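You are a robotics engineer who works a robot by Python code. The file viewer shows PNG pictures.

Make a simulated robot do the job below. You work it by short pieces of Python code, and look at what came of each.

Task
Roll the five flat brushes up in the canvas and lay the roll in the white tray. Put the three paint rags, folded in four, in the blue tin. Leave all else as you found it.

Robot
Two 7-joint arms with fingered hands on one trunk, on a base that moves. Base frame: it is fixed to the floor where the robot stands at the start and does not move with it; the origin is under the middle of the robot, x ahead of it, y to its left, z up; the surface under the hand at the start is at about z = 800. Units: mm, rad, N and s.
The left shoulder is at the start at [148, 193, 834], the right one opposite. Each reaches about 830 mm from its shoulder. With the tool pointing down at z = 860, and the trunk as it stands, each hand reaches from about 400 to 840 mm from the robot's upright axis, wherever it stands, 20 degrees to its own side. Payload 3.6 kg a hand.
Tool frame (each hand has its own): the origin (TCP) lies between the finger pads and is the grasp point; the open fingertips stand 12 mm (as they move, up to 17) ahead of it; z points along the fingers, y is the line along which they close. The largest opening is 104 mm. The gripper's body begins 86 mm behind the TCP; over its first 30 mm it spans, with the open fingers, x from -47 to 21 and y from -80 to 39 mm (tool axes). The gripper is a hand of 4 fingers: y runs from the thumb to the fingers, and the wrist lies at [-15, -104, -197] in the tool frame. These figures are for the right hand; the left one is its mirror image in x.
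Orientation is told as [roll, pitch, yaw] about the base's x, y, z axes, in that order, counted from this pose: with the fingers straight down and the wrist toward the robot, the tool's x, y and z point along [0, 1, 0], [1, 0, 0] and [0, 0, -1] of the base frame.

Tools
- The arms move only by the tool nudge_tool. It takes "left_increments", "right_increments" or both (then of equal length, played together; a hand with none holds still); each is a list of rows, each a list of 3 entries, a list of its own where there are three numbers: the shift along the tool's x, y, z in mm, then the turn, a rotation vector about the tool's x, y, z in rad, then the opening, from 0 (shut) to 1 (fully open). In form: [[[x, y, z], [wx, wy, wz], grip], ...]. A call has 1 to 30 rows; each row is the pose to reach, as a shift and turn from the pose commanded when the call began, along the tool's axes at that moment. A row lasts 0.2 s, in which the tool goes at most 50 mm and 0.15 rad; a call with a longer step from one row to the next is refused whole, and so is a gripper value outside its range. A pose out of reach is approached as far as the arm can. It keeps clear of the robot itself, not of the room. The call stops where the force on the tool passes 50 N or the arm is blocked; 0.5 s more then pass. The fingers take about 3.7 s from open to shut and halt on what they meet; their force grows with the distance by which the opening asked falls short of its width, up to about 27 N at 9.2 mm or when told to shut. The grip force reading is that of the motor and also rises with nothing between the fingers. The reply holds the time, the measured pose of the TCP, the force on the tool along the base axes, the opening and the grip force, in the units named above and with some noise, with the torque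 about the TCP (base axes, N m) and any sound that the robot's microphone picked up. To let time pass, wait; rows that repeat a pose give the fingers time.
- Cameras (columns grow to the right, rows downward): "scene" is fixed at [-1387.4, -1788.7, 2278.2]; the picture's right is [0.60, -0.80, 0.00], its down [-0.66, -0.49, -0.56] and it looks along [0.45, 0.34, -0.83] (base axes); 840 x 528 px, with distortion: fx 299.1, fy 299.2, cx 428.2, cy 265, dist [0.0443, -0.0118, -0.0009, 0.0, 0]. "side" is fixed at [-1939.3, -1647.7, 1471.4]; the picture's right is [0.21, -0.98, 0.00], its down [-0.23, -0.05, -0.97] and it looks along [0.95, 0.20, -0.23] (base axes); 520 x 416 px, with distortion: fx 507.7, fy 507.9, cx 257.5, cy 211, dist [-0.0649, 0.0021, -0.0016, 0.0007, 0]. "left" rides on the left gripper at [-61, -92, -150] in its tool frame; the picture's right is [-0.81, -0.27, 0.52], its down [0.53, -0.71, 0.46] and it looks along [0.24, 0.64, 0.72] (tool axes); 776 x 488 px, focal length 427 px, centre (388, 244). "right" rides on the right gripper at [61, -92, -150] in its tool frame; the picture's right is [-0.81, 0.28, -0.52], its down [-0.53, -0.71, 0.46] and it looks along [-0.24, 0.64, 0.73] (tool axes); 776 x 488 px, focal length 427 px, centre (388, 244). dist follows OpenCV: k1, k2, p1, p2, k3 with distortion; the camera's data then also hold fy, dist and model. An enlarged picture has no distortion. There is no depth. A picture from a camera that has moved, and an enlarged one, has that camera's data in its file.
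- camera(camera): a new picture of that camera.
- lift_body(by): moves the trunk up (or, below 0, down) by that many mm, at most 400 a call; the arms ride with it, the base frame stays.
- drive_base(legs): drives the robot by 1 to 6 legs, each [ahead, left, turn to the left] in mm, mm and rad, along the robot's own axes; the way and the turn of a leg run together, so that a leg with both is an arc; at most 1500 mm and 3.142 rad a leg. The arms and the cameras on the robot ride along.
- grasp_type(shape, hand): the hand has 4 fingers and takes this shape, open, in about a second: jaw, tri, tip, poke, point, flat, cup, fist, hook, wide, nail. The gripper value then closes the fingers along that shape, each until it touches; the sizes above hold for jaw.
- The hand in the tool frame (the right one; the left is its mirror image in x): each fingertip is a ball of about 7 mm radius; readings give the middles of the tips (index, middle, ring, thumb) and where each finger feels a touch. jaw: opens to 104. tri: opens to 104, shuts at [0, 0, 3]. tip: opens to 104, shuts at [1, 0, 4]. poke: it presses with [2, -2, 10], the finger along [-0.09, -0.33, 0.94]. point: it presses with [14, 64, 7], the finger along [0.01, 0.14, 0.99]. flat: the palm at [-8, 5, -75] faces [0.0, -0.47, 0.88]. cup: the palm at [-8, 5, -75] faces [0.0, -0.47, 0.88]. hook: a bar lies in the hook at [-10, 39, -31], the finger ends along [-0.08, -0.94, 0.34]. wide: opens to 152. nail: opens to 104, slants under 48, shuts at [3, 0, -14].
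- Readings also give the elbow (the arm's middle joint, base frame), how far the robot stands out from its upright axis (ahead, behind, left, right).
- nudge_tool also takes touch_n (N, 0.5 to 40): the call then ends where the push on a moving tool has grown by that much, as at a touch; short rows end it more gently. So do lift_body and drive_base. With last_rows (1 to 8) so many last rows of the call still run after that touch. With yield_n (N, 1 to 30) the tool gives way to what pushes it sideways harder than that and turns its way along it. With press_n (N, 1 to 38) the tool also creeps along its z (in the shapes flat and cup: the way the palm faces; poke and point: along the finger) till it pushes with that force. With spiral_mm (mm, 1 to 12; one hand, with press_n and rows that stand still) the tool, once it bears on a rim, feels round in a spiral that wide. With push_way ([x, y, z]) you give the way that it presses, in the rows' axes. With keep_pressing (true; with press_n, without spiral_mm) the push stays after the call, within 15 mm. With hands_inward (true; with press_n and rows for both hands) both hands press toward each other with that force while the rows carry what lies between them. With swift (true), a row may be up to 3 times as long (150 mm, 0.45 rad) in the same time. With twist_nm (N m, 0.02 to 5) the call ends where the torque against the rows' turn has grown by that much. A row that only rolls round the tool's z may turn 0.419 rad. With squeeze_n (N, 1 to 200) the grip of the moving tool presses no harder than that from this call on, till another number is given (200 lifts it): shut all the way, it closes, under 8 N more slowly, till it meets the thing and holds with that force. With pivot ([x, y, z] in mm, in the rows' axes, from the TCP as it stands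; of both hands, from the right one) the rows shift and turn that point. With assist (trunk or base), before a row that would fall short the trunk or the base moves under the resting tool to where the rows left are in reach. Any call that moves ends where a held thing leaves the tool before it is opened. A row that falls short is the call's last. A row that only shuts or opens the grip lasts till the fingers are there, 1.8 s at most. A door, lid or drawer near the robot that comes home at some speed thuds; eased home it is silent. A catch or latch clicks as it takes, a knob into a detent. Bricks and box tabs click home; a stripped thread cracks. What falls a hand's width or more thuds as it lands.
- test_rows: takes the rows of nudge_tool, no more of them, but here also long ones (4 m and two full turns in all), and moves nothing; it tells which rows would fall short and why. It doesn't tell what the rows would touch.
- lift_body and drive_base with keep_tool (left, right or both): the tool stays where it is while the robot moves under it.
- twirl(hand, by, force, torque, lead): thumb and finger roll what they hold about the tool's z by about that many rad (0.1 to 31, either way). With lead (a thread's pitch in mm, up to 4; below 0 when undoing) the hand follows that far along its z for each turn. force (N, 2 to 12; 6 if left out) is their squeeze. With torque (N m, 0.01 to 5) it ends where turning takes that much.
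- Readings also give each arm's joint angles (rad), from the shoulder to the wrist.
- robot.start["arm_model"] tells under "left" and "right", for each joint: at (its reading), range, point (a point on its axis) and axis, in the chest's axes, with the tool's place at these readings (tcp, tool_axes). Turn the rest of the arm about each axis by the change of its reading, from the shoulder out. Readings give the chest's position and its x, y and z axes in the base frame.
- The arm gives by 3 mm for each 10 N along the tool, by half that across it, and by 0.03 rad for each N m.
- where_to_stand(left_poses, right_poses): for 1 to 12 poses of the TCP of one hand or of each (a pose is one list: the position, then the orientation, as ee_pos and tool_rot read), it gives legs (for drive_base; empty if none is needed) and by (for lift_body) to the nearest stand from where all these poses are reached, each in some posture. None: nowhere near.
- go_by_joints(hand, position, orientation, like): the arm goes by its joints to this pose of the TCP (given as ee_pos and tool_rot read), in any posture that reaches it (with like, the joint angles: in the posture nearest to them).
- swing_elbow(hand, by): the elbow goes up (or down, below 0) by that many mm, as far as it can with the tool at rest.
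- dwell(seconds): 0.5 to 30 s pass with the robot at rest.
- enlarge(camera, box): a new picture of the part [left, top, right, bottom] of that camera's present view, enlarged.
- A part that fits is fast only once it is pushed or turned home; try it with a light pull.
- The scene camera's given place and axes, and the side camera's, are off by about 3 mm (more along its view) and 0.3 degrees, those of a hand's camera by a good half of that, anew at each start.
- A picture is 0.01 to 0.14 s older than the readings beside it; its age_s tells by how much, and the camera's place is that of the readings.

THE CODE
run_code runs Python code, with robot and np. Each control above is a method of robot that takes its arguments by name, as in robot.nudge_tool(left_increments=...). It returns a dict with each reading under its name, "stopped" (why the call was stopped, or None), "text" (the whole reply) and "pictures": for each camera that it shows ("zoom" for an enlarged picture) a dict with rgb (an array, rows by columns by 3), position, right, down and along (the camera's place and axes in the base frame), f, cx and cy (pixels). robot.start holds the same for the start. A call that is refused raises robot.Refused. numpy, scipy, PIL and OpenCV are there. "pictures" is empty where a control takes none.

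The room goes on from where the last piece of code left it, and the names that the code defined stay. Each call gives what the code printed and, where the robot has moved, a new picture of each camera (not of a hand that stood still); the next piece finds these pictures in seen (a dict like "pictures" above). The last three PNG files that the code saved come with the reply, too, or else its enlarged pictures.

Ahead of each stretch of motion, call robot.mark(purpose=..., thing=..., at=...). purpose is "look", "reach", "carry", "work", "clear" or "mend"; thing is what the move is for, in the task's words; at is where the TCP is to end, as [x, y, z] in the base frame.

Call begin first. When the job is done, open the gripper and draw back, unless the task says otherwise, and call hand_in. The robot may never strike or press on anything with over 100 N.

Request:
begin()

```text
The code runs in /workdir/runs/start0.
clock: 0.0
left_ee_pos: [553.2, 180.1, 976.2]
left_tool_rot: [0.0, 0.0, 0.0]
left_force: [0.0, 0.0, 0.0]
left_torque: [0.0, 0.0, 0.0]
left_width: 103.7
left_finger_force: 0.0
left_shape: jaw
left_fingertips: [[-6.3, 57.5, 3.3], [11.2, 59.0, 4.0], [28.5, 59.5, -0.5], [0.1, -58.9, 2.4]]
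left_joint angles: [2.85, 0.703, -1.023, 1.63, 1.452, -2.011, 0.864]
left_elbow: [367.0, 376.0, 961.9]
right_ee_pos: [461.5, -267.4, 1036.1]
right_tool_rot: [0.0, 0.0, -0.002]
right_force: [0.0, 0.0, 0.0]
right_torque: [0.0, 0.0, 0.0]
right_width: 103.7
right_finger_force: 0.1
right_shape: jaw
right_fingertips: [[5.6, 58.3, 2.8], [-11.6, 58.5, 4.2], [-28.0, 58.9, 0.8], [0.2, -58.6, 1.0]]
right_joint angles: [0.874, 2.342, 0.738, 1.599, 2.192, -1.552, 0.513]
right_elbow: [154.0, -403.0, 1066.0]
trunk travel left (down, up): [-75.0, 461.0]
robot x, y, heading: [-1.0, 2.9, -0.002]
stands out: [630.0, 300.0, 450.0, 480.0]
chest position: [133.8, -0.0, 848.0]
chest axes: [[0.6909, 0.0, -0.723], [0.0, 1.0, 0.0], [0.723, 0.0, 0.6909]]
at 0 s; pictures: scene, right, left, side
```

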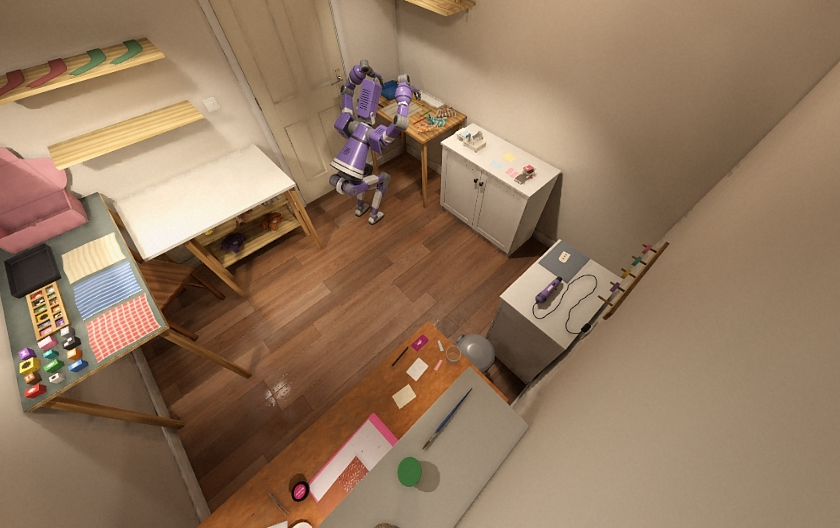

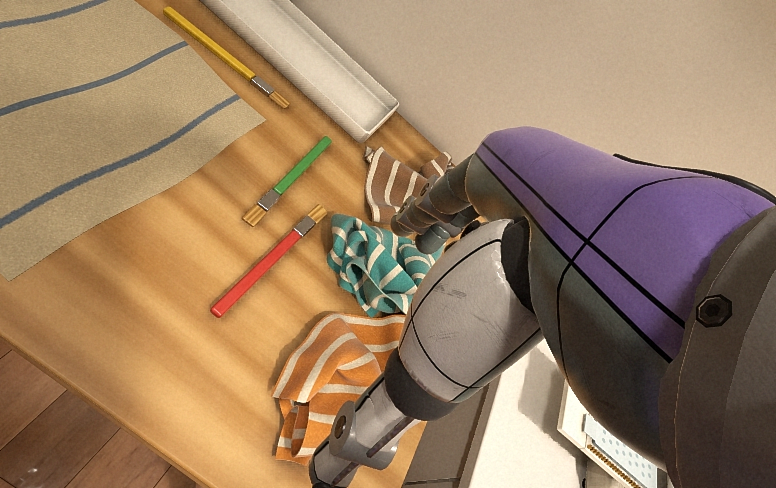

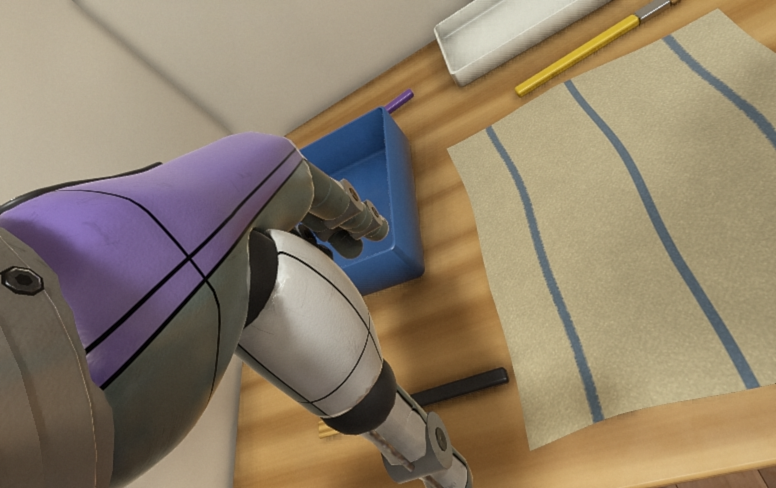

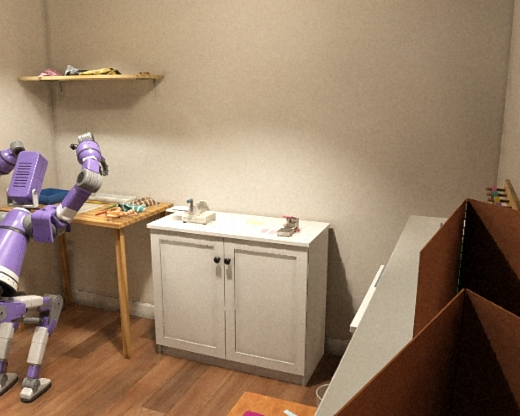

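```python
import numpy as np, cv2, json
from PIL import Image
print(robot.start.keys())
for k,v in robot.start['pictures'].items():
    print(k,{a:(b if a!='rgb' else b.shape) for a,b in v.items()})
print(robot.start['arm_model'])
r=robot.enlarge(camera='scene',box=[365,65,485,155])
Image.fromarray(r['pictures']['zoom']['rgb']).save('a.png')
print({a:(b if a!='rgb' else b.shape) for a,b in r['pictures']['zoom'].items()})
r=robot.enlarge(camera='side',box=[20,165,190,250])
Image.fromarray(r['pictures']['zoom']['rgb']).save('b.png')
```

```text
dict_keys(['stopped', 'text', 'clock', 'left_ee_pos', 'left_tool_rot', 'left_force', 'left_torque', 'left_width', 'left_finger_force', 'left_shape', 'left_fingertips', 'left_joint angles', 'left_elbow', 'right_ee_pos', 'right_tool_rot', 'right_force', 'right_torque', 'right_width', 'right_finger_force', 'right_shape', 'right_fingertips', 'right_joint angles', 'right_elbow', 'trunk travel left (down, up)', 'robot x, y, heading', 'stands out', 'chest position', 'chest axes', 'pictures', 'arm_model'])
scene {'position': array([-1387.4, -1788.7,  2278.2]), 'right': array([ 0.5955, -0.8033,  0.    ]), 'down': array([-0.6632, -0.4916, -0.5643]), 'along': array([ 0.4534,  0.3361, -0.8255]), 'f': 299.1, 'cx': 428.2, 'cy': 265.0, 'fy': 299.2, 'dist': array([ 0.0443, -0.0118, -0.0009,  0.    ,  0.    ]), 'model': 'radial', 'age_s': 0.108, 'rgb': (528, 840, 3)}
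right {'position': array([ 369.8, -206.2, 1185.7]), 'right': array([ 0.2751, -0.8116,  0.5154]), 'down': array([-0.7146, -0.5313, -0.455 ]), 'along': array([ 0.6431, -0.2431, -0.7262]), 'f': 427.2, 'cx': 388.0, 'cy': 244.0, 'age_s': 0.027, 'rgb': (488, 776, 3)}
left {'position': array([ 461.4,  119.1, 1125.8]), 'right': array([-0.2748, -0.8101, -0.5178]), 'down': array([-0.7145,  0.5324, -0.4538]), 'along': array([ 0.6434,  0.2453, -0.7252]), 'f': 427.2, 'cx': 388.0, 'cy': 244.0, 'age_s': 0.048, 'rgb': (488, 776, 3)}
side {'position': array([-1939.3, -1647.7,  1471.4]), 'right': array([ 0.2082, -0.9781,  0.    ]), 'down': array([-0.2293, -0.0488, -0.9721]), 'along': array([ 0.9508,  0.2023, -0.2344]), 'f': 507.7, 'cx': 257.5, 'cy': 211.0, 'fy': 507.9, 'dist': array([-0.0649,  0.0021, -0.0016,  0.0007,  0.    ]), 'model': 'radial', 'age_s': 0.096, 'rgb': (416, 520, 3)}
{'left': {'at': [2.85065, 0.70372, -1.02259, 1.63049, 1.45246, -2.0101, 0.86446], 'range': [[-1.15192, 2.96706], [-0.40143, 2.56563], [-2.56563, 2.56563], [0.03491, 2.51327], [-2.86234, 2.86234], [-2.00713, 2.00713], [-3.00197, 3.00197]], 'point': [[20.0, 124.6, 0.0], [20.0, 192.6, 0.0], [40.5, 253.2, 68.4], [78.3, 375.5, 247.7], [51.5, 329.8, 328.5], [-17.7, 195.0, 452.6], [36.9, 195.0, 446.2]], 'axis': [[0.0, -1.0, 0.0], [-0.958, 0.0, 0.2868], [-0.2187, -0.6471, -0.7304], [0.9143, -0.3974, 0.0783], [0.3534, 0.6882, -0.6337], [-0.0886, -0.6497, -0.755], [-0.9931, -0.0003, 0.1169]], 'slides': [False, False, False, False, False, False, False], 'tcp': [197.0, 180.1, 391.8], 'tool_axes': [[-0.0004, 1.0, -0.0008], [0.691, 0.0009, 0.7228], [0.7228, -0.0002, -0.691]]}, 'right': {'at': [0.87354, 2.34171, 0.73775, 1.59942, 2.19266, -1.55247, 0.5126], 'range': [[-1.15192, 2.96706], [-0.40143, 2.56563], [-2.56563, 2.56563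], [0.03491, 2.51327], [-2.86234, 2.86234], [-2.00713, 2.00713], [-3.00197, 3.00197]], 'point': [[20.0, -124.6, 0.0], [20.0, -192.6, 0.0], [-30.0, -259.7, 41.9], [-143.6, -402.7, 165.2], [-148.0, -378.2, 258.6], [-124.3, -282.4, 427.7], [-69.7, -282.4, 421.3]], 'axis': [[0.0, -1.0, 0.0], [-0.6421, 0.0, -0.7666], [-0.5342, -0.7173, 0.4474], [-0.8388, 0.5156, -0.1748], [0.1206, 0.4891, 0.8639], [0.0571, -0.8722, 0.4858], [0.9931, -0.0002, -0.1172]], 'slides': [False, False, False, False, False, False, False], 'tcp': [90.4, -267.4, 366.9], 'tool_axes': [[0.0004, 1.0, 0.0014], [0.6913, -0.0013, 0.7226], [0.7226, 0.0007, -0.6913]]}}
{'position': array([-1387.4, -1788.7,  2278.2]), 'right': array([ 0.5955, -0.8033,  0.    ]), 'down': array([-0.6632, -0.4916, -0.5643]), 'along': array([ 0.4534,  0.3361, -0.8255]), 'f': 1803.6, 'cx': 439.1, 'cy': 1183.3, 'age_s': 0.108, 'rgb': (526, 840, 3)}
at 0 s; pictures: a.png, b.png
```

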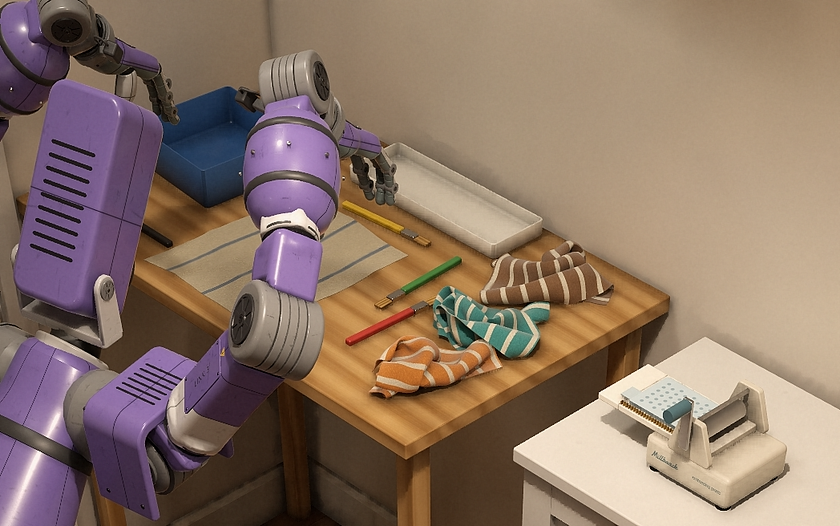

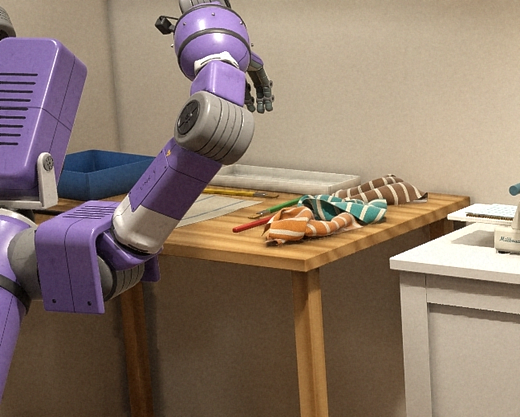

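```python
def proj(c,P):
    P=np.asarray(P,float); d=P-c['position']
    x=d@c['right']; y=d@c['down']; z=d@c['along']
    x=x/z; y=y/z
    if 'dist' in c:
        k1,k2,p1,p2,k3=c['dist']; r2=x*x+y*y
        s=1+k1*r2+k2*r2*r2+k3*r2**3
        x,y=x*s+2*p1*x*y+p2*(r2+2*x*x), y*s+p1*(r2+2*y*y)+2*p2*x*y
    return np.stack([c['cx']+c['f']*x, c['cy']+c.get('fy',c['f'])*y],-1), z
def ray(c,u,v):
    x=(u-c['cx'])/c['f']; y=(v-c['cy'])/c.get('fy',c['f'])
    if 'dist' in c:
        p=cv2.undistortPoints(np.array([[[x,y]]],float),np.eye(3),np.array(c['dist']))[0,0]; x,y=p
    d=x*c['right']+y*c['down']+c['along']; return d/np.linalg.norm(d)
def onz(c,u,v,z=800):
    d=ray(c,u,v); return c['position']+d*(z-c['position'][2])/d[2]
def tri(*obs):
    A=np.zeros((3,3)); b=np.zeros(3)
    for c,u,v in obs:
        d=ray(c,u,v); M=np.eye(3)-np.outer(d,d); A+=M; b+=M@c['position']
    p=np.linalg.solve(A,b)
    return p,[np.linalg.norm(np.cross(p-c['position'],ray(c,u,v))) for c,u,v in obs]
def ortho(c,x0=300,x1=900,y0=-560,y1=560,z=800,s=1.0,grid=50,name=None):
    W=int((y1-y0)*s); H=int((x1-x0)*s)
    ys=y1-(np.arange(W)+.5)/s; xs=x1-(np.arange(H)+.5)/s
    X,Y=np.meshgrid(xs,ys,indexing='ij')
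    uv,zz=proj(c,np.stack([X,Y,np.full_like(X,z)],-1))
    uv[zz<=0]=-100
    im=cv2.remap(np.ascontiguousarray(c['rgb']),uv[...,0].astype(np.float32),uv[...,1].astype(np.float32),cv2.INTER_CUBIC)
    if grid:
        ov=im.copy()
        for x in range(int(np.ceil(x0/grid))*grid,int(x1)+1,grid):
            r=int((x1-x)*s); cv2.line(ov,(0,r),(W,r),(255,255,255),1)
        for y in range(int(np.ceil(y0/grid))*grid,int(y1)+1,grid):
            q=int((y1-y)*s); cv2.line(ov,(q,0),(q,H),(255,255,255),1)
        im=cv2.addWeighted(im,.75,ov,.25,0)
        for x in range(int(np.ceil(x0/grid))*grid,int(x1)+1,grid):
            r=int((x1-x)*s); cv2.putText(im,str(x),(2,r-2),0,.4,(255,255,0),1)
        for y in range(int(np.ceil(y0/grid))*grid,int(y1)+1,grid):
            q=int((y1-y)*s); cv2.putText(im,str(y),(q+2,12),0,.4,(255,255,0),1)
    if name: Image.fromarray(im).save(name)
    return im
def zoom(cam,box,name=None):
    z=robot.enlarge(camera=cam,box=[int(b) for b in box])['pictures']['zoom']
    if name: Image.fromarray(z['rgb']).save(name)
    return z
S0=robot.start['pictures']
zs=zoom('scene',[365,65,485,155])
ortho(zs,name='a.png'); ortho(S0['left'],name='b.png'); ortho(S0['right'],name='c.png')
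```

```text
at 0 s; pictures: a.png, b.png, c.png
```

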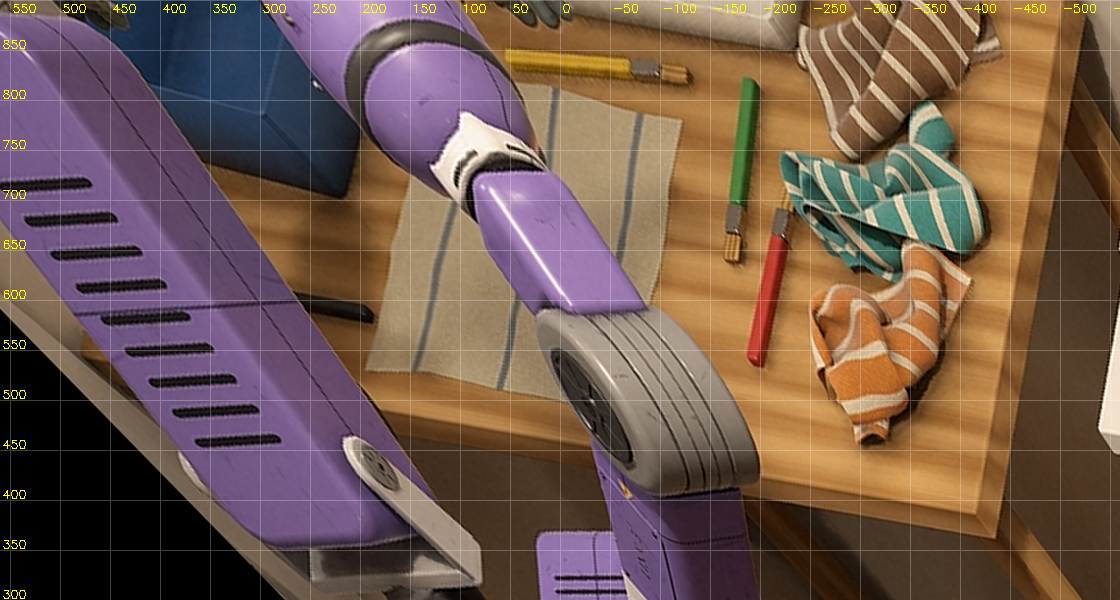

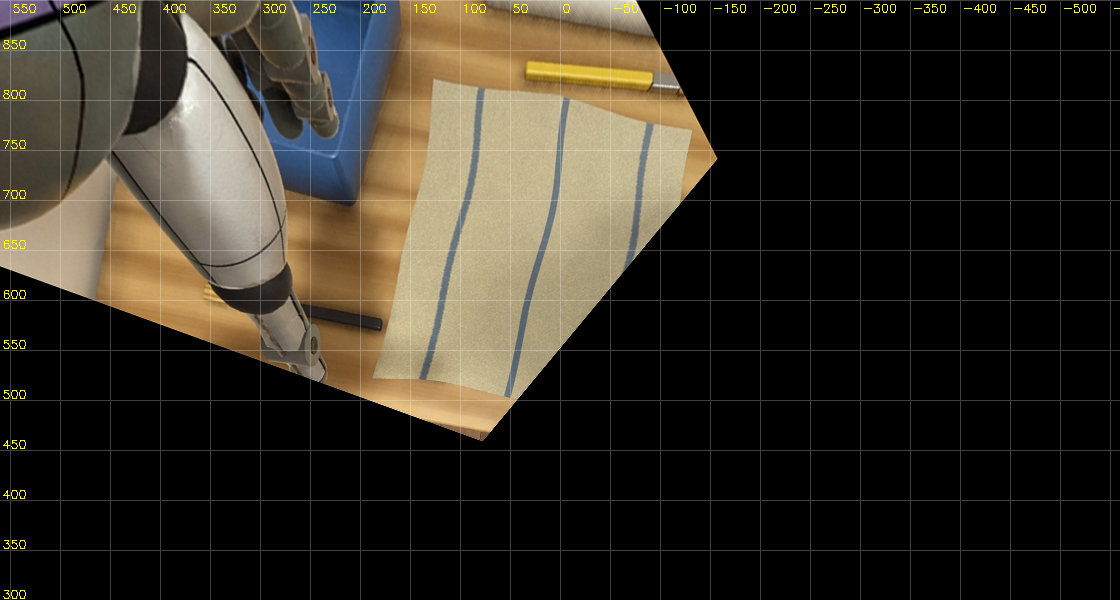

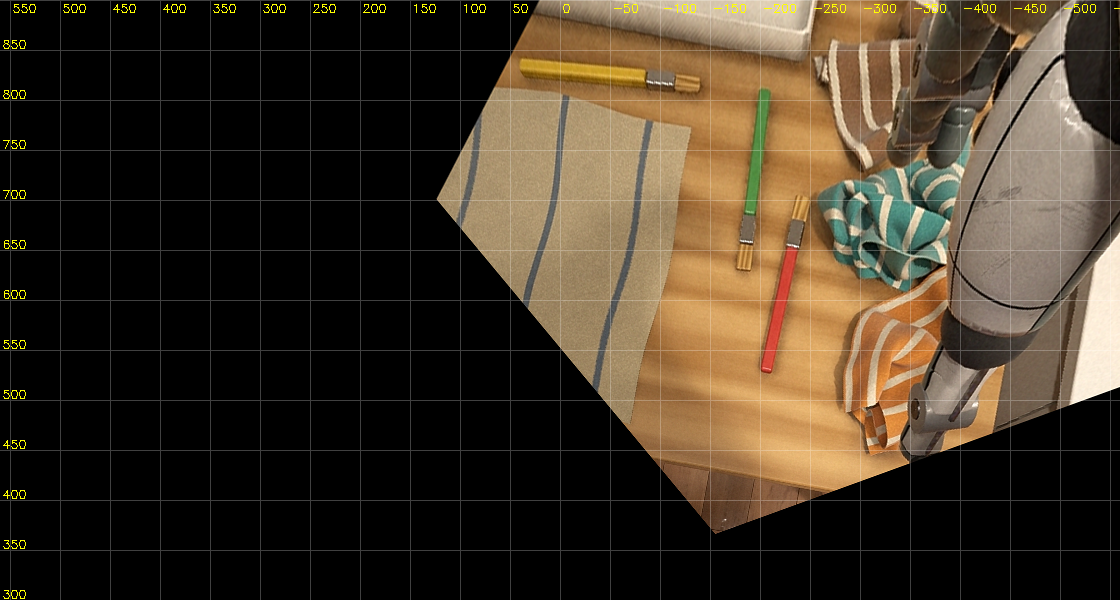

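```python
zl1=zoom('left',[290,40,490,166],'a.png')
zl2=zoom('left',[290,330,540,488],'b.png')
zs2=zoom('scene',[375,70,430,105],'c.png')
```

```text
at 0 s; pictures: a.png, b.png, c.png
```

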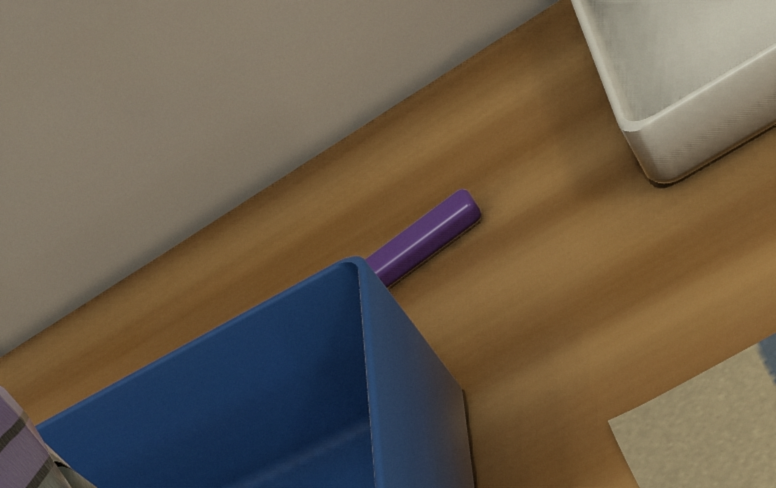

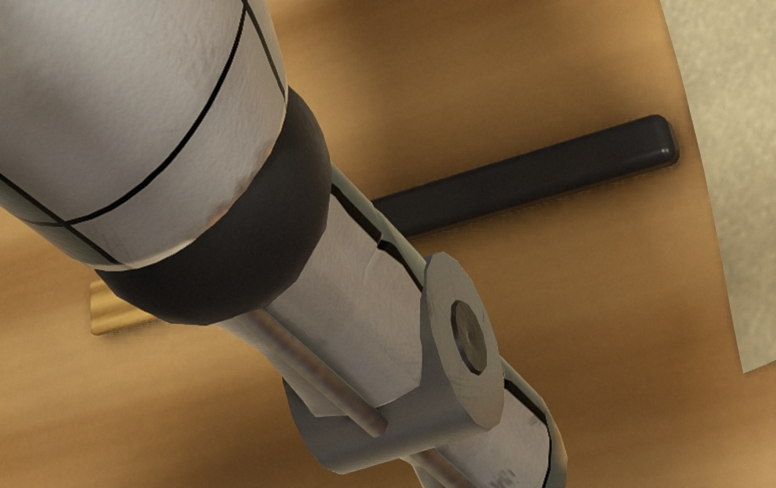

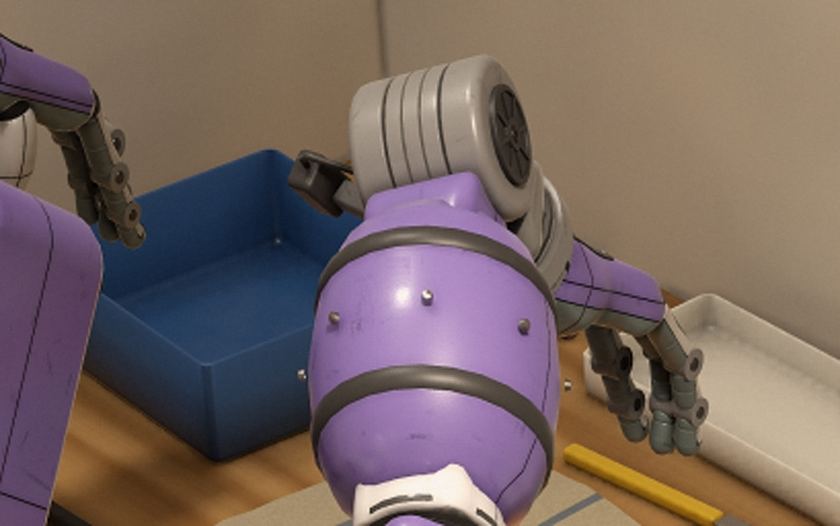

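```python
zr1=zoom('right',[200,120,500,330],'a.png')
zs3=zoom('scene',[412,92,467,127],'b.png')
ortho(zs,x0=400,x1=1150,name='c.png')
```

```text
at 0 s; pictures: a.png, b.png, c.png
```

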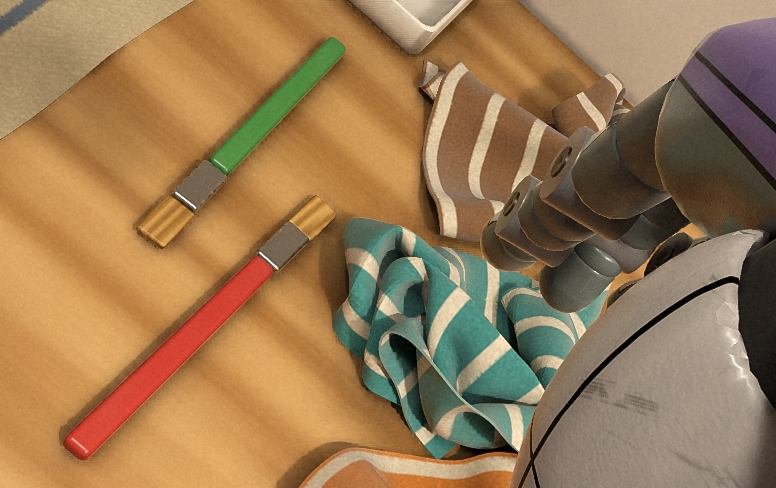

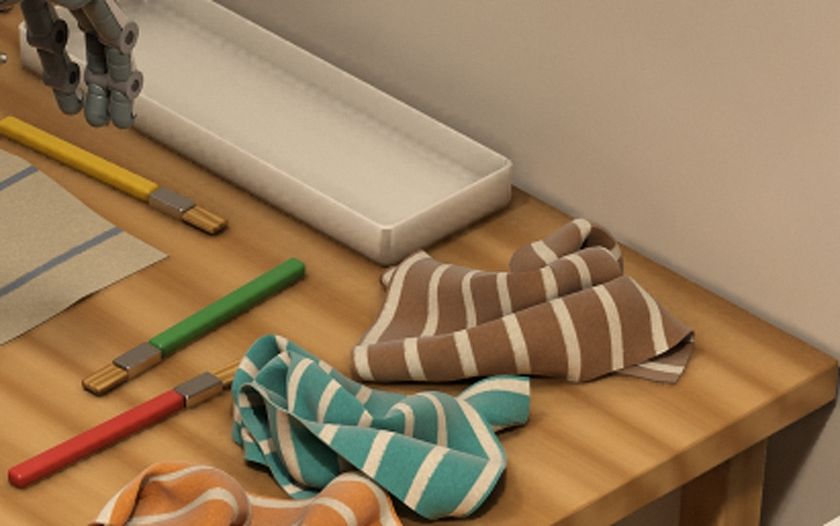

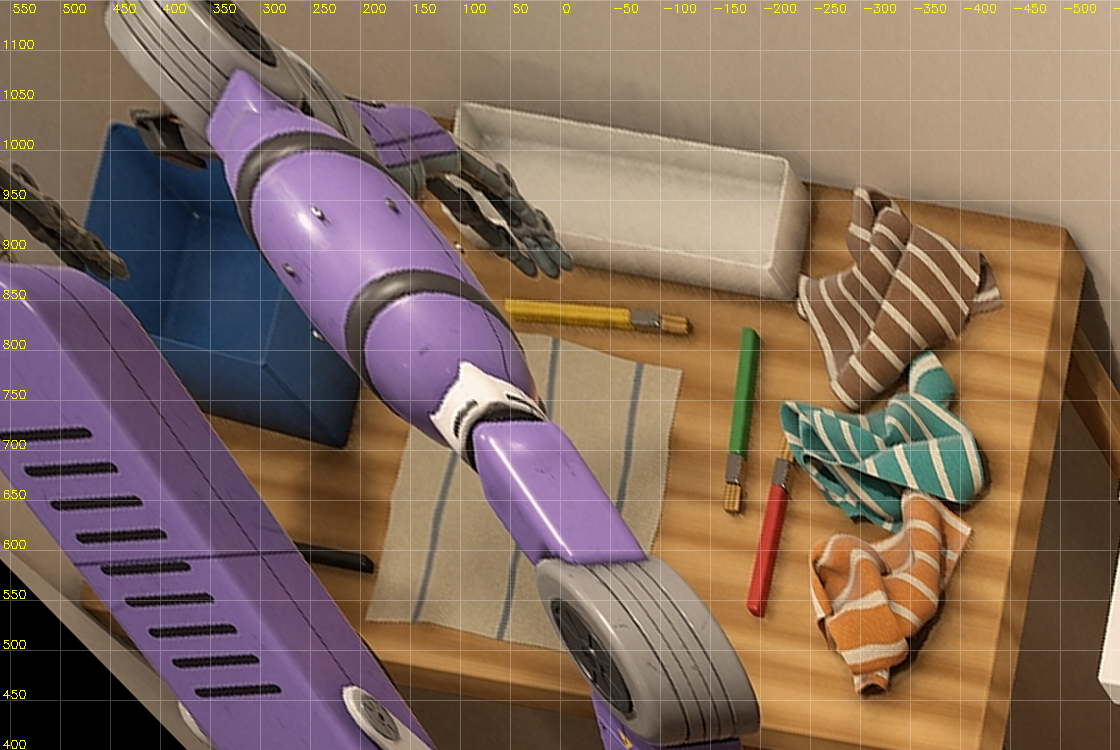

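```python
np.set_printoptions(precision=1,suppress=True,linewidth=160)
L,R=S0['left'],S0['right']
print('canvas far right',tri((L,719,9),(R,266,120),(zs,408,255)))
print('stripe3',tri((L,668,37),(R,238,96)))
print('stripe2',tri((L,568,81),(R,186,43)))
print('yellow end',tri((L,518,92),(R,166,11)))
print('tray near right bottom',tri((zr1,414,55),(zs3,386,265)))
print('tray near right top',tri((R,366,135),(zs3,386,226)))
print('tray far right top',tri((R,399,103),(zs3,511,163)))
print('tray near left top',tri((zl1,630,126),(zs2,586,352)))
print('tray far left top',tri((L,434,28),(zs2,708,295)))
print('tin near right top',tri((L,399,248),(zs2,208,365)))
print('tin near right bot',tri((L,423,275),(zs2,216,461)))
for z in (870,875,880):
    print(z,'tin far right top',onz(zl1,358,259,z),'far left',onz(zs2,272,150,z),'near right',onz(zs2,208,365,z))
print('purple',onz(zl1,472,203,806),onz(zl1,378,272,806))
print('black',onz(zl2,672,138,806),onz(zl2,400,214,806),onz(zl2,92,307,805))
print('green',onz(zr1,338,44,808),onz(zr1,219,165,808),onz(zr1,149,238,806))
print('red',onz(zr1,74,446,808),onz(zr1,266,261,808),onz(zr1,324,204,806))
print('yellow',onz(R,166,11,808),onz(R,252,76,808),onz(R,287,105,806))
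print('table corners',onz(zs,405,447),onz(zs,669,296), onz(R,0,337),onz(R,210,487),onz(zl1,0,357),onz(zl1,560,2))
```

```text
canvas far right (array([ 767.2, -131.4,  804.5]), [np.float64(3.226799317442835), np.float64(1.3498811609807475), np.float64(3.3859672310869056)])
stripe3 (array([774.6, -90.6, 801.4]), [np.float64(1.6425321697153479), np.float64(1.6425321697152195)])
stripe2 (array([800.7,  -7.6, 800.7]), [np.float64(1.0950183144693624), np.float64(1.0950183144692895)])
yellow end (array([825.6,  33.8, 803.4]), [np.float64(0.22520761969489406), np.float64(0.2252076196947852)])
tray near right bottom (array([ 830.7, -245.5,  809.6]), [np.float64(1.8296249658152914), np.float64(1.8296249658152075)])
tray near right top (array([ 830. , -243.9,  830.1]), [np.float64(4.395863561042189), np.float64(4.395863561042173)])
tray far right top (array([ 934.3, -262.6,  830.5]), [np.float64(2.8195184513091283), np.float64(2.8195184513088707)])
tray near left top (array([890.9,  75.3, 828.8]), [np.float64(2.6440339231181693), np.float64(2.644033923118262)])
tray far left top (array([993.7,  58.7, 827.6]), [np.float64(2.523894966666808), np.float64(2.523894966666845)])
tin near right top (array([682.3, 197.8, 868.8]), [np.float64(2.584154539320461), np.float64(2.5841545393204433)])
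tin near right bot (array([688.9, 204.8, 808. ]), [np.float64(1.5749845464019476), np.float64(1.574984546401962)])
870 tin far right top [853.  157.2 870. ] far left [910.7 338.8 870. ] near right [684.4 196.8 870. ]
875 tin far right top [845.3 156.5 875. ] far left [902.5 331.2 875. ] near right [677.  189.8 875. ]
880 tin far right top [837.7 155.7 880. ] far left [894.3 323.7 880. ] near right [669.7 182.7 880. ]
purple [937.  125.3 806. ] [937.8 162.9 806. ]
black [571.9 177.  806. ] [586.8 250.2 806. ] [605.8 351.2 805. ]
green [ 799.5 -205.8  808. ] [ 680.3 -190.6  808. ] [ 625.7 -183.9  806. ]
red [ 526.5 -205.7  808. ] [ 647.2 -232.2  808. ] [ 697.4 -242.6  806. ]
yellow [820.4  31.  808. ] [814.  -87.2 808. ] [ 809.5 -140.2  806. ]
table corners [ 383.3 -417.7  800. ] [ 920.9 -505.7  800. ] [440.7 -93.4 800. ] [ 409.  -272.8  800. ] [1058.8  314.4  800. ] [1011.2   63.6  800. ]
at 0 s; pictures: none, as the robot has not moved
```

```python
from scipy.spatial.transform import Rotation as Rot, Slerp
from scipy.optimize import least_squares
AM=robot.start['arm_model']
R0=np.array([[0,1,0],[1,0,0],[0,0,-1.]]).T
A=-0.18
RT=Rot.from_euler('z',A).as_matrix()
def T2B(p): return RT@np.asarray(p,float)
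def B2T(p): return RT.T@np.asarray(p,float)
def rpy2R(r): return Rot.from_euler('xyz',r).as_matrix()@R0
def R2rpy(M): return Rot.from_matrix(M@R0.T).as_euler('xyz')
def ori(yaw=0,pitch=0,roll=0):
    "tool orientation in table frame, degrees"
    return Rot.from_euler('xyz',[roll,pitch,yaw],degrees=True).as_matrix()@R0
def fk(h,q,full=False):
    m=AM[h]; Rm=np.eye(3); t=np.zeros(3); pts=[]
    for i in range(7):
        a=np.array(m['axis'][i]); a=a/np.linalg.norm(a); p=np.array(m['point'][i]); th=q[i]-m['at'][i]
        K=np.array([[0,-a[2],a[1]],[a[2],0,-a[0]],[-a[1],a[0],0]])
        Ri=np.eye(3)+np.sin(th)*K+(1-np.cos(th))*K@K
        pts.append(Rm@p+t)
        t=Rm@(p-Ri@p)+t; Rm=Rm@Ri
    P=Rm@np.array(m['tcp'])+t; M=Rm@np.array(m['tool_axes']).T
    return (P,M,pts) if full else (P,M)
def ik(h,P,M,chest,q0=None,n=4):
    cp,cR=chest; Pc=cR.T@(P-cp); Mc=cR.T@M
    rg=np.array(AM[h]['range']); mid=rg.mean(1); half=(rg[:,1]-rg[:,0])/2
    def f(q):
        p,m=fk(h,q); return np.r_[p-Pc,300*Rot.from_matrix(m@Mc.T).as_rotvec(),2*((q-mid)/half)**4]
    best=None; rs=np.random.RandomState(0)
    for k in range(n):
        s=q0 if (k==0 and q0 is not None) else mid+half*rs.uniform(-.6,.6,7)
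        r=least_squares(f,np.clip(s,rg[:,0]+1e-3,rg[:,1]-1e-3),bounds=(rg[:,0],rg[:,1]),max_nfev=60)
        if best is None or r.cost<best.cost: best=r
    q=best.x; return q,np.linalg.norm(best.fun[:6]),np.min(half-abs(q-mid))
st=robot.start
ch0=(np.array(st['chest position']),np.array(st['chest axes']).T)
p,m=fk('right',st['right_joint angles']); print(ch0[1]@p+ch0[0])
def pose(u,v,z,yaw=0,pitch=0,roll=0): return list(T2B([u,v,z]))+list(R2rpy(RT@ori(yaw,pitch,roll)))
lp=[pose(895,330,805),pose(540,370,805),pose(490,230,805),pose(913,140,830),pose(728,402,850),pose(600,200,820,0,35)]
rp=[pose(800,80,805),pose(490,60,805),pose(913,0,830),pose(620,-110,805,80),pose(850,-220,820),pose(600,80,820,0,35)]
r=robot.where_to_stand(left_poses=lp,right_poses=rp); print(r['text'])
r=robot.where_to_stand(left_poses=lp[:5],right_poses=rp[:3]+rp[4:5]); print(r['text'])
```

```text
[ 461.6 -267.4 1036.5]
legs: [[300.0, 0.0, 0.0], [0.0, 0.0, -0.262]]
by: 400.0
legs: [[300.0, 0.0, 0.0]]
by: 400.0
at 0 s; pictures: scene, side
```

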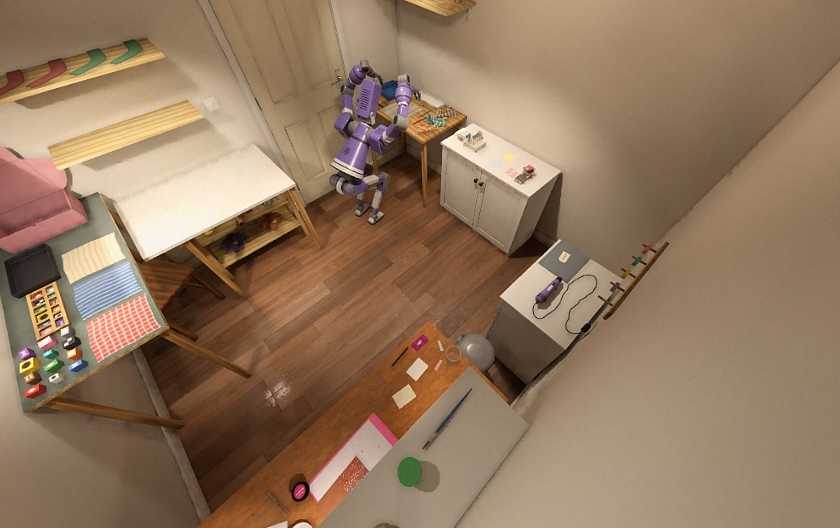

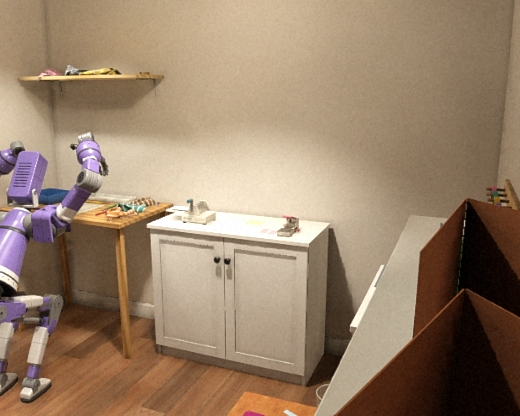

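```python
z1=zoom('scene',[280,40,480,230],'a.png'); z2=zoom('side',[0,120,260,410],'b.png')
ortho(z1,x0=-300,x1=1200,y0=-600,y1=900,z=0,s=.6,grid=100,name='c.png')
None
```

```text
at 0 s; pictures: a.png, b.png, c.png
```

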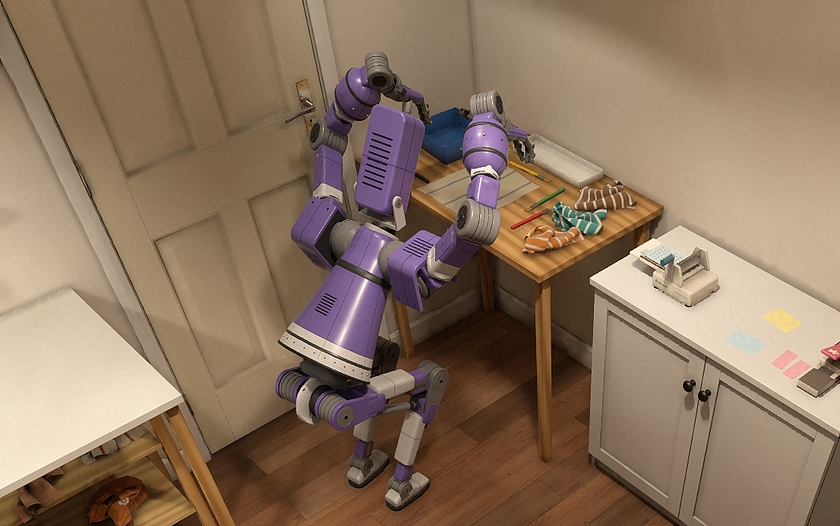

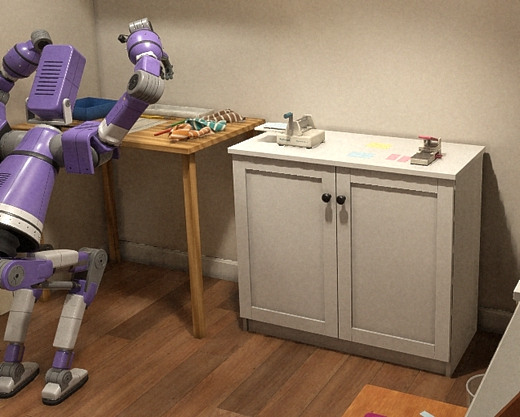

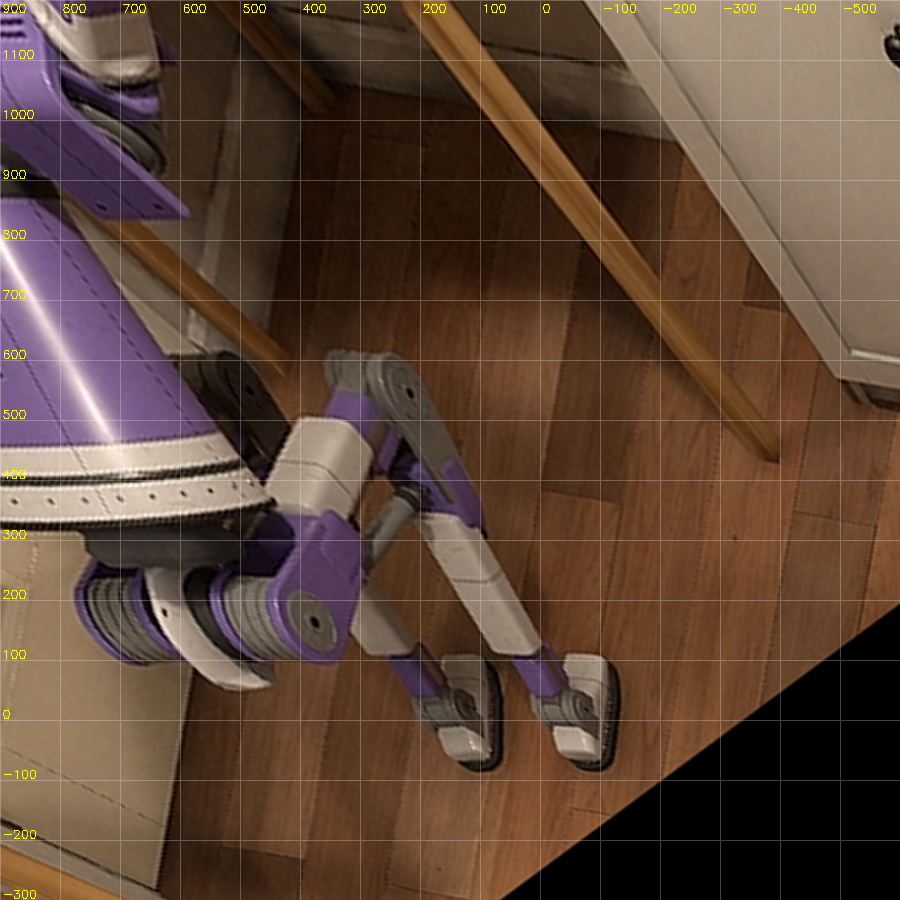

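```python
d=B2T(ray(z1,286,121)); p=B2T(z1['position']); print('handle',p+d*(530-p[1])/d[1])
def chestT(u,v,z,x,bow):
    return (np.array([u+x,v,z]),Rot.from_euler('y',bow,degrees=True).as_matrix())
import itertools
tests=[('left',895,330,805,0,0),('left',895,330,805,0,15),('left',540,370,805,0,0),('left',490,230,805,0,0),('left',490,230,805,0,-30),('left',913,140,830,0,0),('left',728,402,850,0,0),('left',600,200,820,0,45),('left',780,200,820,0,45),('left',520,200,820,-80,0),('left',750,200,820,-80,0),
('right',800,80,805,0,0),('right',490,60,805,0,0),('right',913,0,830,0,0),('right',620,-110,805,80,0),('right',850,-220,820,0,0),('right',600,80,820,0,45),('right',780,80,820,0,45),('right',520,-50,820,80,0)]
for name,ch in [('L400 u250',chestT(250,50,1248,10,6)),('L300 u220',chestT(220,50,1148,40,16)),('L200 u190',chestT(190,50,1048,70,26))]:
    print(name)
    for h,u,v,z,yw,pt in tests:
        q,e,mg=ik(h,np.array([u,v,z],float),ori(yw,pt),ch,n=3)
        el=ch[1]@fk(h,q,True)[2][3]+ch[0]
        print('  ',h,u,v,yw,pt,'err %.0f marg %.2f'%(e,mg),np.round(q,1),'elbow',el)
```

```text
handle [ 216.1  530.  1012.2]
L400 u250
   left 895 330 0 0 err 0 marg 0.77 [ 1.   0.5 -1.   0.8  0.8 -0.7  0.3] elbow [ 513.8  372.1 1082.5]
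   left 895 330 0 15 err 12 marg 0.16 [ 1.2  0.2 -1.   0.2  1.1 -0.8 -0.1] elbow [ 566.7  294.8 1130.9]
   left 540 370 0 0 err 0 marg 0.30 [ 0.1  1.5 -0.9  2.2 -0.1 -0.7  1.6] elbow [ 294.8  551.1 1192.9]
   left 490 230 0 0 err 0 marg 0.09 [-0.1  1.  -0.8  2.4 -0.2 -1.2  1.3] elbow [ 254.   495.5 1062.7]
   left 490 230 0 -30 err 0 marg 0.31 [-0.3  1.  -1.   2.2 -1.2 -1.1  1.8] elbow [ 215.4  485.9 1059.2]
   left 913 140 0 0 err 0 marg 0.60 [ 1.2  0.2 -1.2  0.8  0.6 -0.8  0.7] elbow [ 556.4  275.6 1102.1]
   left 728 402 0 0 err 0 marg 0.78 [ 0.6  1.2 -0.9  1.7  0.8 -0.8  0.7] elbow [ 365.3  519.9 1127.6]
   left 600 200 0 45 err 0 marg 0.67 [ 1.2  0.7 -1.6  1.7  1.3 -1.3  1. ] elbow [ 501.6  432.3 1131.6]
   left 780 200 0 45 err 2 marg 0.18 [ 1.3  0.1 -1.4  0.2  1.4 -1.4  0.2] elbow [ 572.9  231.5 1135.3]
   left 520 200 -80 0 err 0 marg 0.35 [-0.   0.9 -0.4  2.2 -2.   1.1  2.3] elbow [ 282.9  475.2 1035.9]
   left 750 200 -80 0 err 0 marg 1.01 [ 1.1  0.7 -1.4  1.2 -1.3  0.9  2. ] elbow [ 499.4  422.1 1112.5]
   right 800 80 0 0 err 0 marg 0.57 [ 1.   0.2 -1.4  1.2  0.3 -1.1  1.2] elbow [ 530.9 -166.  1059.8]
   right 490 60 0 0 err 0 marg 0.31 [-0.2  0.1 -0.9  2.2 -0.6 -1.4  0.8] elbow [ 191.2 -162.   946. ]
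   right 913 0 0 0 err 0 marg 0.49 [ 1.2  0.1 -1.3  0.7  0.6 -0.8  0.8] elbow [ 561.9 -142.3 1109.3]
   right 620 -110 80 0 err 0 marg 0.73 [ 0.6  0.9 -0.9  1.8 -1.7  0.9  2.2] elbow [ 389.2 -379.9 1072.9]
   right 850 -220 0 0 err 0 marg 1.08 [ 0.9  0.7 -1.   1.2  0.7 -0.8  0.5] elbow [ 475.  -319.4 1076. ]
   right 600 80 0 45 err 0 marg 0.65 [ 1.3  0.2 -1.7  1.5  1.3 -1.4  1.3] elbow [ 561.1 -191.7 1116.8]
   right 780 80 0 45 err 29 marg 0.13 [ 1.2 -0.3 -0.7  0.2  0.6 -1.4  0.4] elbow [ 557.1  -41.  1140.8]
   right 520 -50 80 0 err 0 marg 0.33 [ 0.   0.7 -0.4  2.2 -2.2  1.2  2.4] elbow [ 286.2 -329.   994.1]
L300 u220
   left 895 330 0 0 err 0 marg 0.99 [ 1.2  0.6 -0.8  1.1  0.8 -1.   0.3] elbow [ 507.5  405.2 1002.2]
   left 895 330 0 15 err 0 marg 0.61 [ 1.5  0.5 -1.2  0.6  1.1 -1.1  0.2] elbow [ 558.3  358.  1059. ]
   left 540 370 0 0 err 0 marg 0.04 [ 0.6  1.8 -1.1  2.5  0.2 -0.7  1.5] elbow [ 281.1  553.8 1179.4]
   left 490 230 0 0 err 65 marg 0.00 [-0.1  0.7 -0.3  2.5  0.1 -1.4  0.7] elbow [213.  428.9 899.4]
   left 490 230 0 -30 err 19 marg 0.00 [-0.4  1.  -0.7  2.5  2.   1.1 -1.5] elbow [176.  493.8 986.1]
   left 913 140 0 0 err 0 marg 0.68 [ 1.4  0.3 -1.   1.   0.6 -1.1  0.7] elbow [ 560.5  303.7 1018.5]
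   left 728 402 0 0 err 0 marg 0.62 [ 1.   1.3 -0.8  1.9  0.9 -1.   0.7] elbow [ 361.3  536.7 1072.1]
   left 600 200 0 45 err 0 marg 0.59 [ 1.7  0.8 -1.7  1.9  1.5 -1.4  1.1] elbow [ 510.5  449.9 1100.6]
   left 780 200 0 45 err 0 marg 0.51 [ 1.7  0.3 -1.6  0.8  1.6 -1.5  0.5] elbow [ 579.9  314.2 1091.1]
   left 520 200 -80 0 err 0 marg 0.12 [ 0.3  1.  -0.3  2.4 -1.8  1.3  2.6] elbow [306.5 496.2 960.4]
   left 750 200 -80 0 err 0 marg 0.83 [ 1.5  0.8 -1.5  1.5 -1.2  1.   2.2] elbow [ 502.4  450.9 1071.6]
   right 800 80 0 0 err 0 marg 0.66 [ 1.5  0.3 -1.5  1.5  0.6 -1.3  1.3] elbow [ 568.4 -193.2 1032.9]
   right 490 60 0 0 err 0 marg 0.06 [-0.1 -0.1 -0.9  2.5 -0.8 -1.6  0.4] elbow [180.7 -91.  849.5]
   right 913 0 0 0 err 0 marg 0.60 [ 1.4  0.2 -1.1  1.   0.6 -1.1  0.8] elbow [ 568.7 -176.9 1027.4]
   right 620 -110 80 0 err 0 marg 0.51 [ 1.2  1.1 -1.3  2.  -1.5  0.9  2.4] elbow [ 411.6 -412.8 1054.8]
   right 850 -220 0 0 err 0 marg 0.91 [ 1.2  0.8 -0.9  1.4  0.8 -1.1  0.5] elbow [ 476.8 -341.6 1002.7]
   right 600 80 0 45 err 0 marg 0.61 [ 1.7  0.3 -1.7  1.6  1.6 -1.4  1.3] elbow [ 582.8 -205.1 1096.4]
   right 780 80 0 45 err 8 marg 0.15 [ 1.6 -0.2 -1.4  0.2  1.4 -1.5  0.5] elbow [ 569.1  -37.5 1086.7]
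   right 520 -50 80 0 err 0 marg 0.10 [ 0.4  0.7 -0.4  2.4 -2.   1.5  2.7] elbow [ 324.9 -339.8  903.3]
L200 u190
   left 895 330 0 0 err 0 marg 0.90 [ 1.7  0.7 -1.1  1.2  1.  -1.1  0.5] elbow [516.9 434.5 973.6]
   left 895 330 0 15 err 0 marg 0.75 [ 1.9  0.5 -1.3  0.8  1.3 -1.3  0.2] elbow [ 558.1  380.6 1012.8]
   left 540 370 0 0 err 22 marg 0.00 [ 0.8  2.1 -0.8  2.5  0.8 -0.5  1.2] elbow [ 254.3  525.4 1172.2]
   left 490 230 0 0 err 109 marg 0.00 [-0.3  2.3  0.5  2.5  1.  -0.9  1.7] elbow [ 438.   475.8 1174.1]
   left 490 230 0 -30 err 105 marg 0.00 [-0.7  0.   0.   2.5  0.5 -0.  -0.4] elbow [  6.8 253.9 882.6]
   left 913 140 0 0 err 0 marg 0.77 [ 1.9  0.4 -1.4  1.1  0.9 -1.2  0.8] elbow [ 577.6  328.  1005.4]
   left 728 402 0 0 err 0 marg 0.57 [-0.2  1.9  0.5  1.9  1.3 -0.8  0.8] elbow [ 367.3  533.3 1114.7]
   left 600 200 0 45 err 0 marg 0.48 [ 2.2  0.8 -1.7  1.9  1.7 -1.5  1.1] elbow [ 507.   455.2 1063.1]
   left 780 200 0 45 err 0 marg 0.40 [ 2.1  0.4 -1.8  0.9  1.8 -1.6  0.5] elbow [ 579.5  326.9 1053.4]
   left 520 200 -80 0 err 0 marg 0.02 [ 0.   2.2  0.1  2.5 -0.8  0.3  2.3] elbow [ 387.1  488.1 1200.5]
   left 750 200 -80 0 err 0 marg 0.71 [ 2.   0.9 -1.5  1.5 -1.1  1.1  2.3] elbow [ 502.5  460.8 1025.6]
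   right 800 80 0 0 err 0 marg 0.65 [ 2.   0.3 -1.6  1.6  0.9 -1.4  1.4] elbow [ 585.  -201.9 1019.3]
   right 490 60 0 0 err 19 marg 0.00 [ 2.4  0.  -1.9  2.5  1.2 -1.6  2.6] elbow [ 572.7 -115.3 1142.1]
   right 913 0 0 0 err 0 marg 0.67 [ 1.9  0.3 -1.4  1.1  0.9 -1.2  0.9] elbow [ 584.9 -197.8 1008.6]
   right 620 -110 80 0 err 0 marg 0.39 [-0.4  2.2  0.5  2.1 -0.8  0.5  2.2] elbow [ 436.8 -390.8 1145.9]
   right 850 -220 0 0 err 0 marg 0.80 [ 1.7  0.9 -1.1  1.5  1.  -1.2  0.6] elbow [ 490.1 -363.2  971.8]
   right 600 80 0 45 err 0 marg 0.54 [ 2.1  0.3 -1.7  1.7  1.8 -1.5  1.4] elbow [ 582.5 -209.9 1069.2]
   right 780 80 0 45 err 1 marg 0.16 [ 2.  -0.2 -1.5  0.2  1.6 -1.7  0.5] elbow [ 574.1  -40.2 1036.1]
   right 520 -50 80 0 err 2 marg 0.00 [-0.1  2.5  0.3  2.5 -0.7  0.1  2.3] elbow [ 437.3 -330.5 1232.8]
at 0 s; pictures: none, as the robot has not moved
```

```python
za=zoom('right',[180,255,300,330],'a.png'); zb=zoom('right',[225,165,345,240],'b.png'); zc=zoom('side',[80,190,150,225],'c.png')
```

```text
at 0 s; pictures: a.png, b.png, c.png
```

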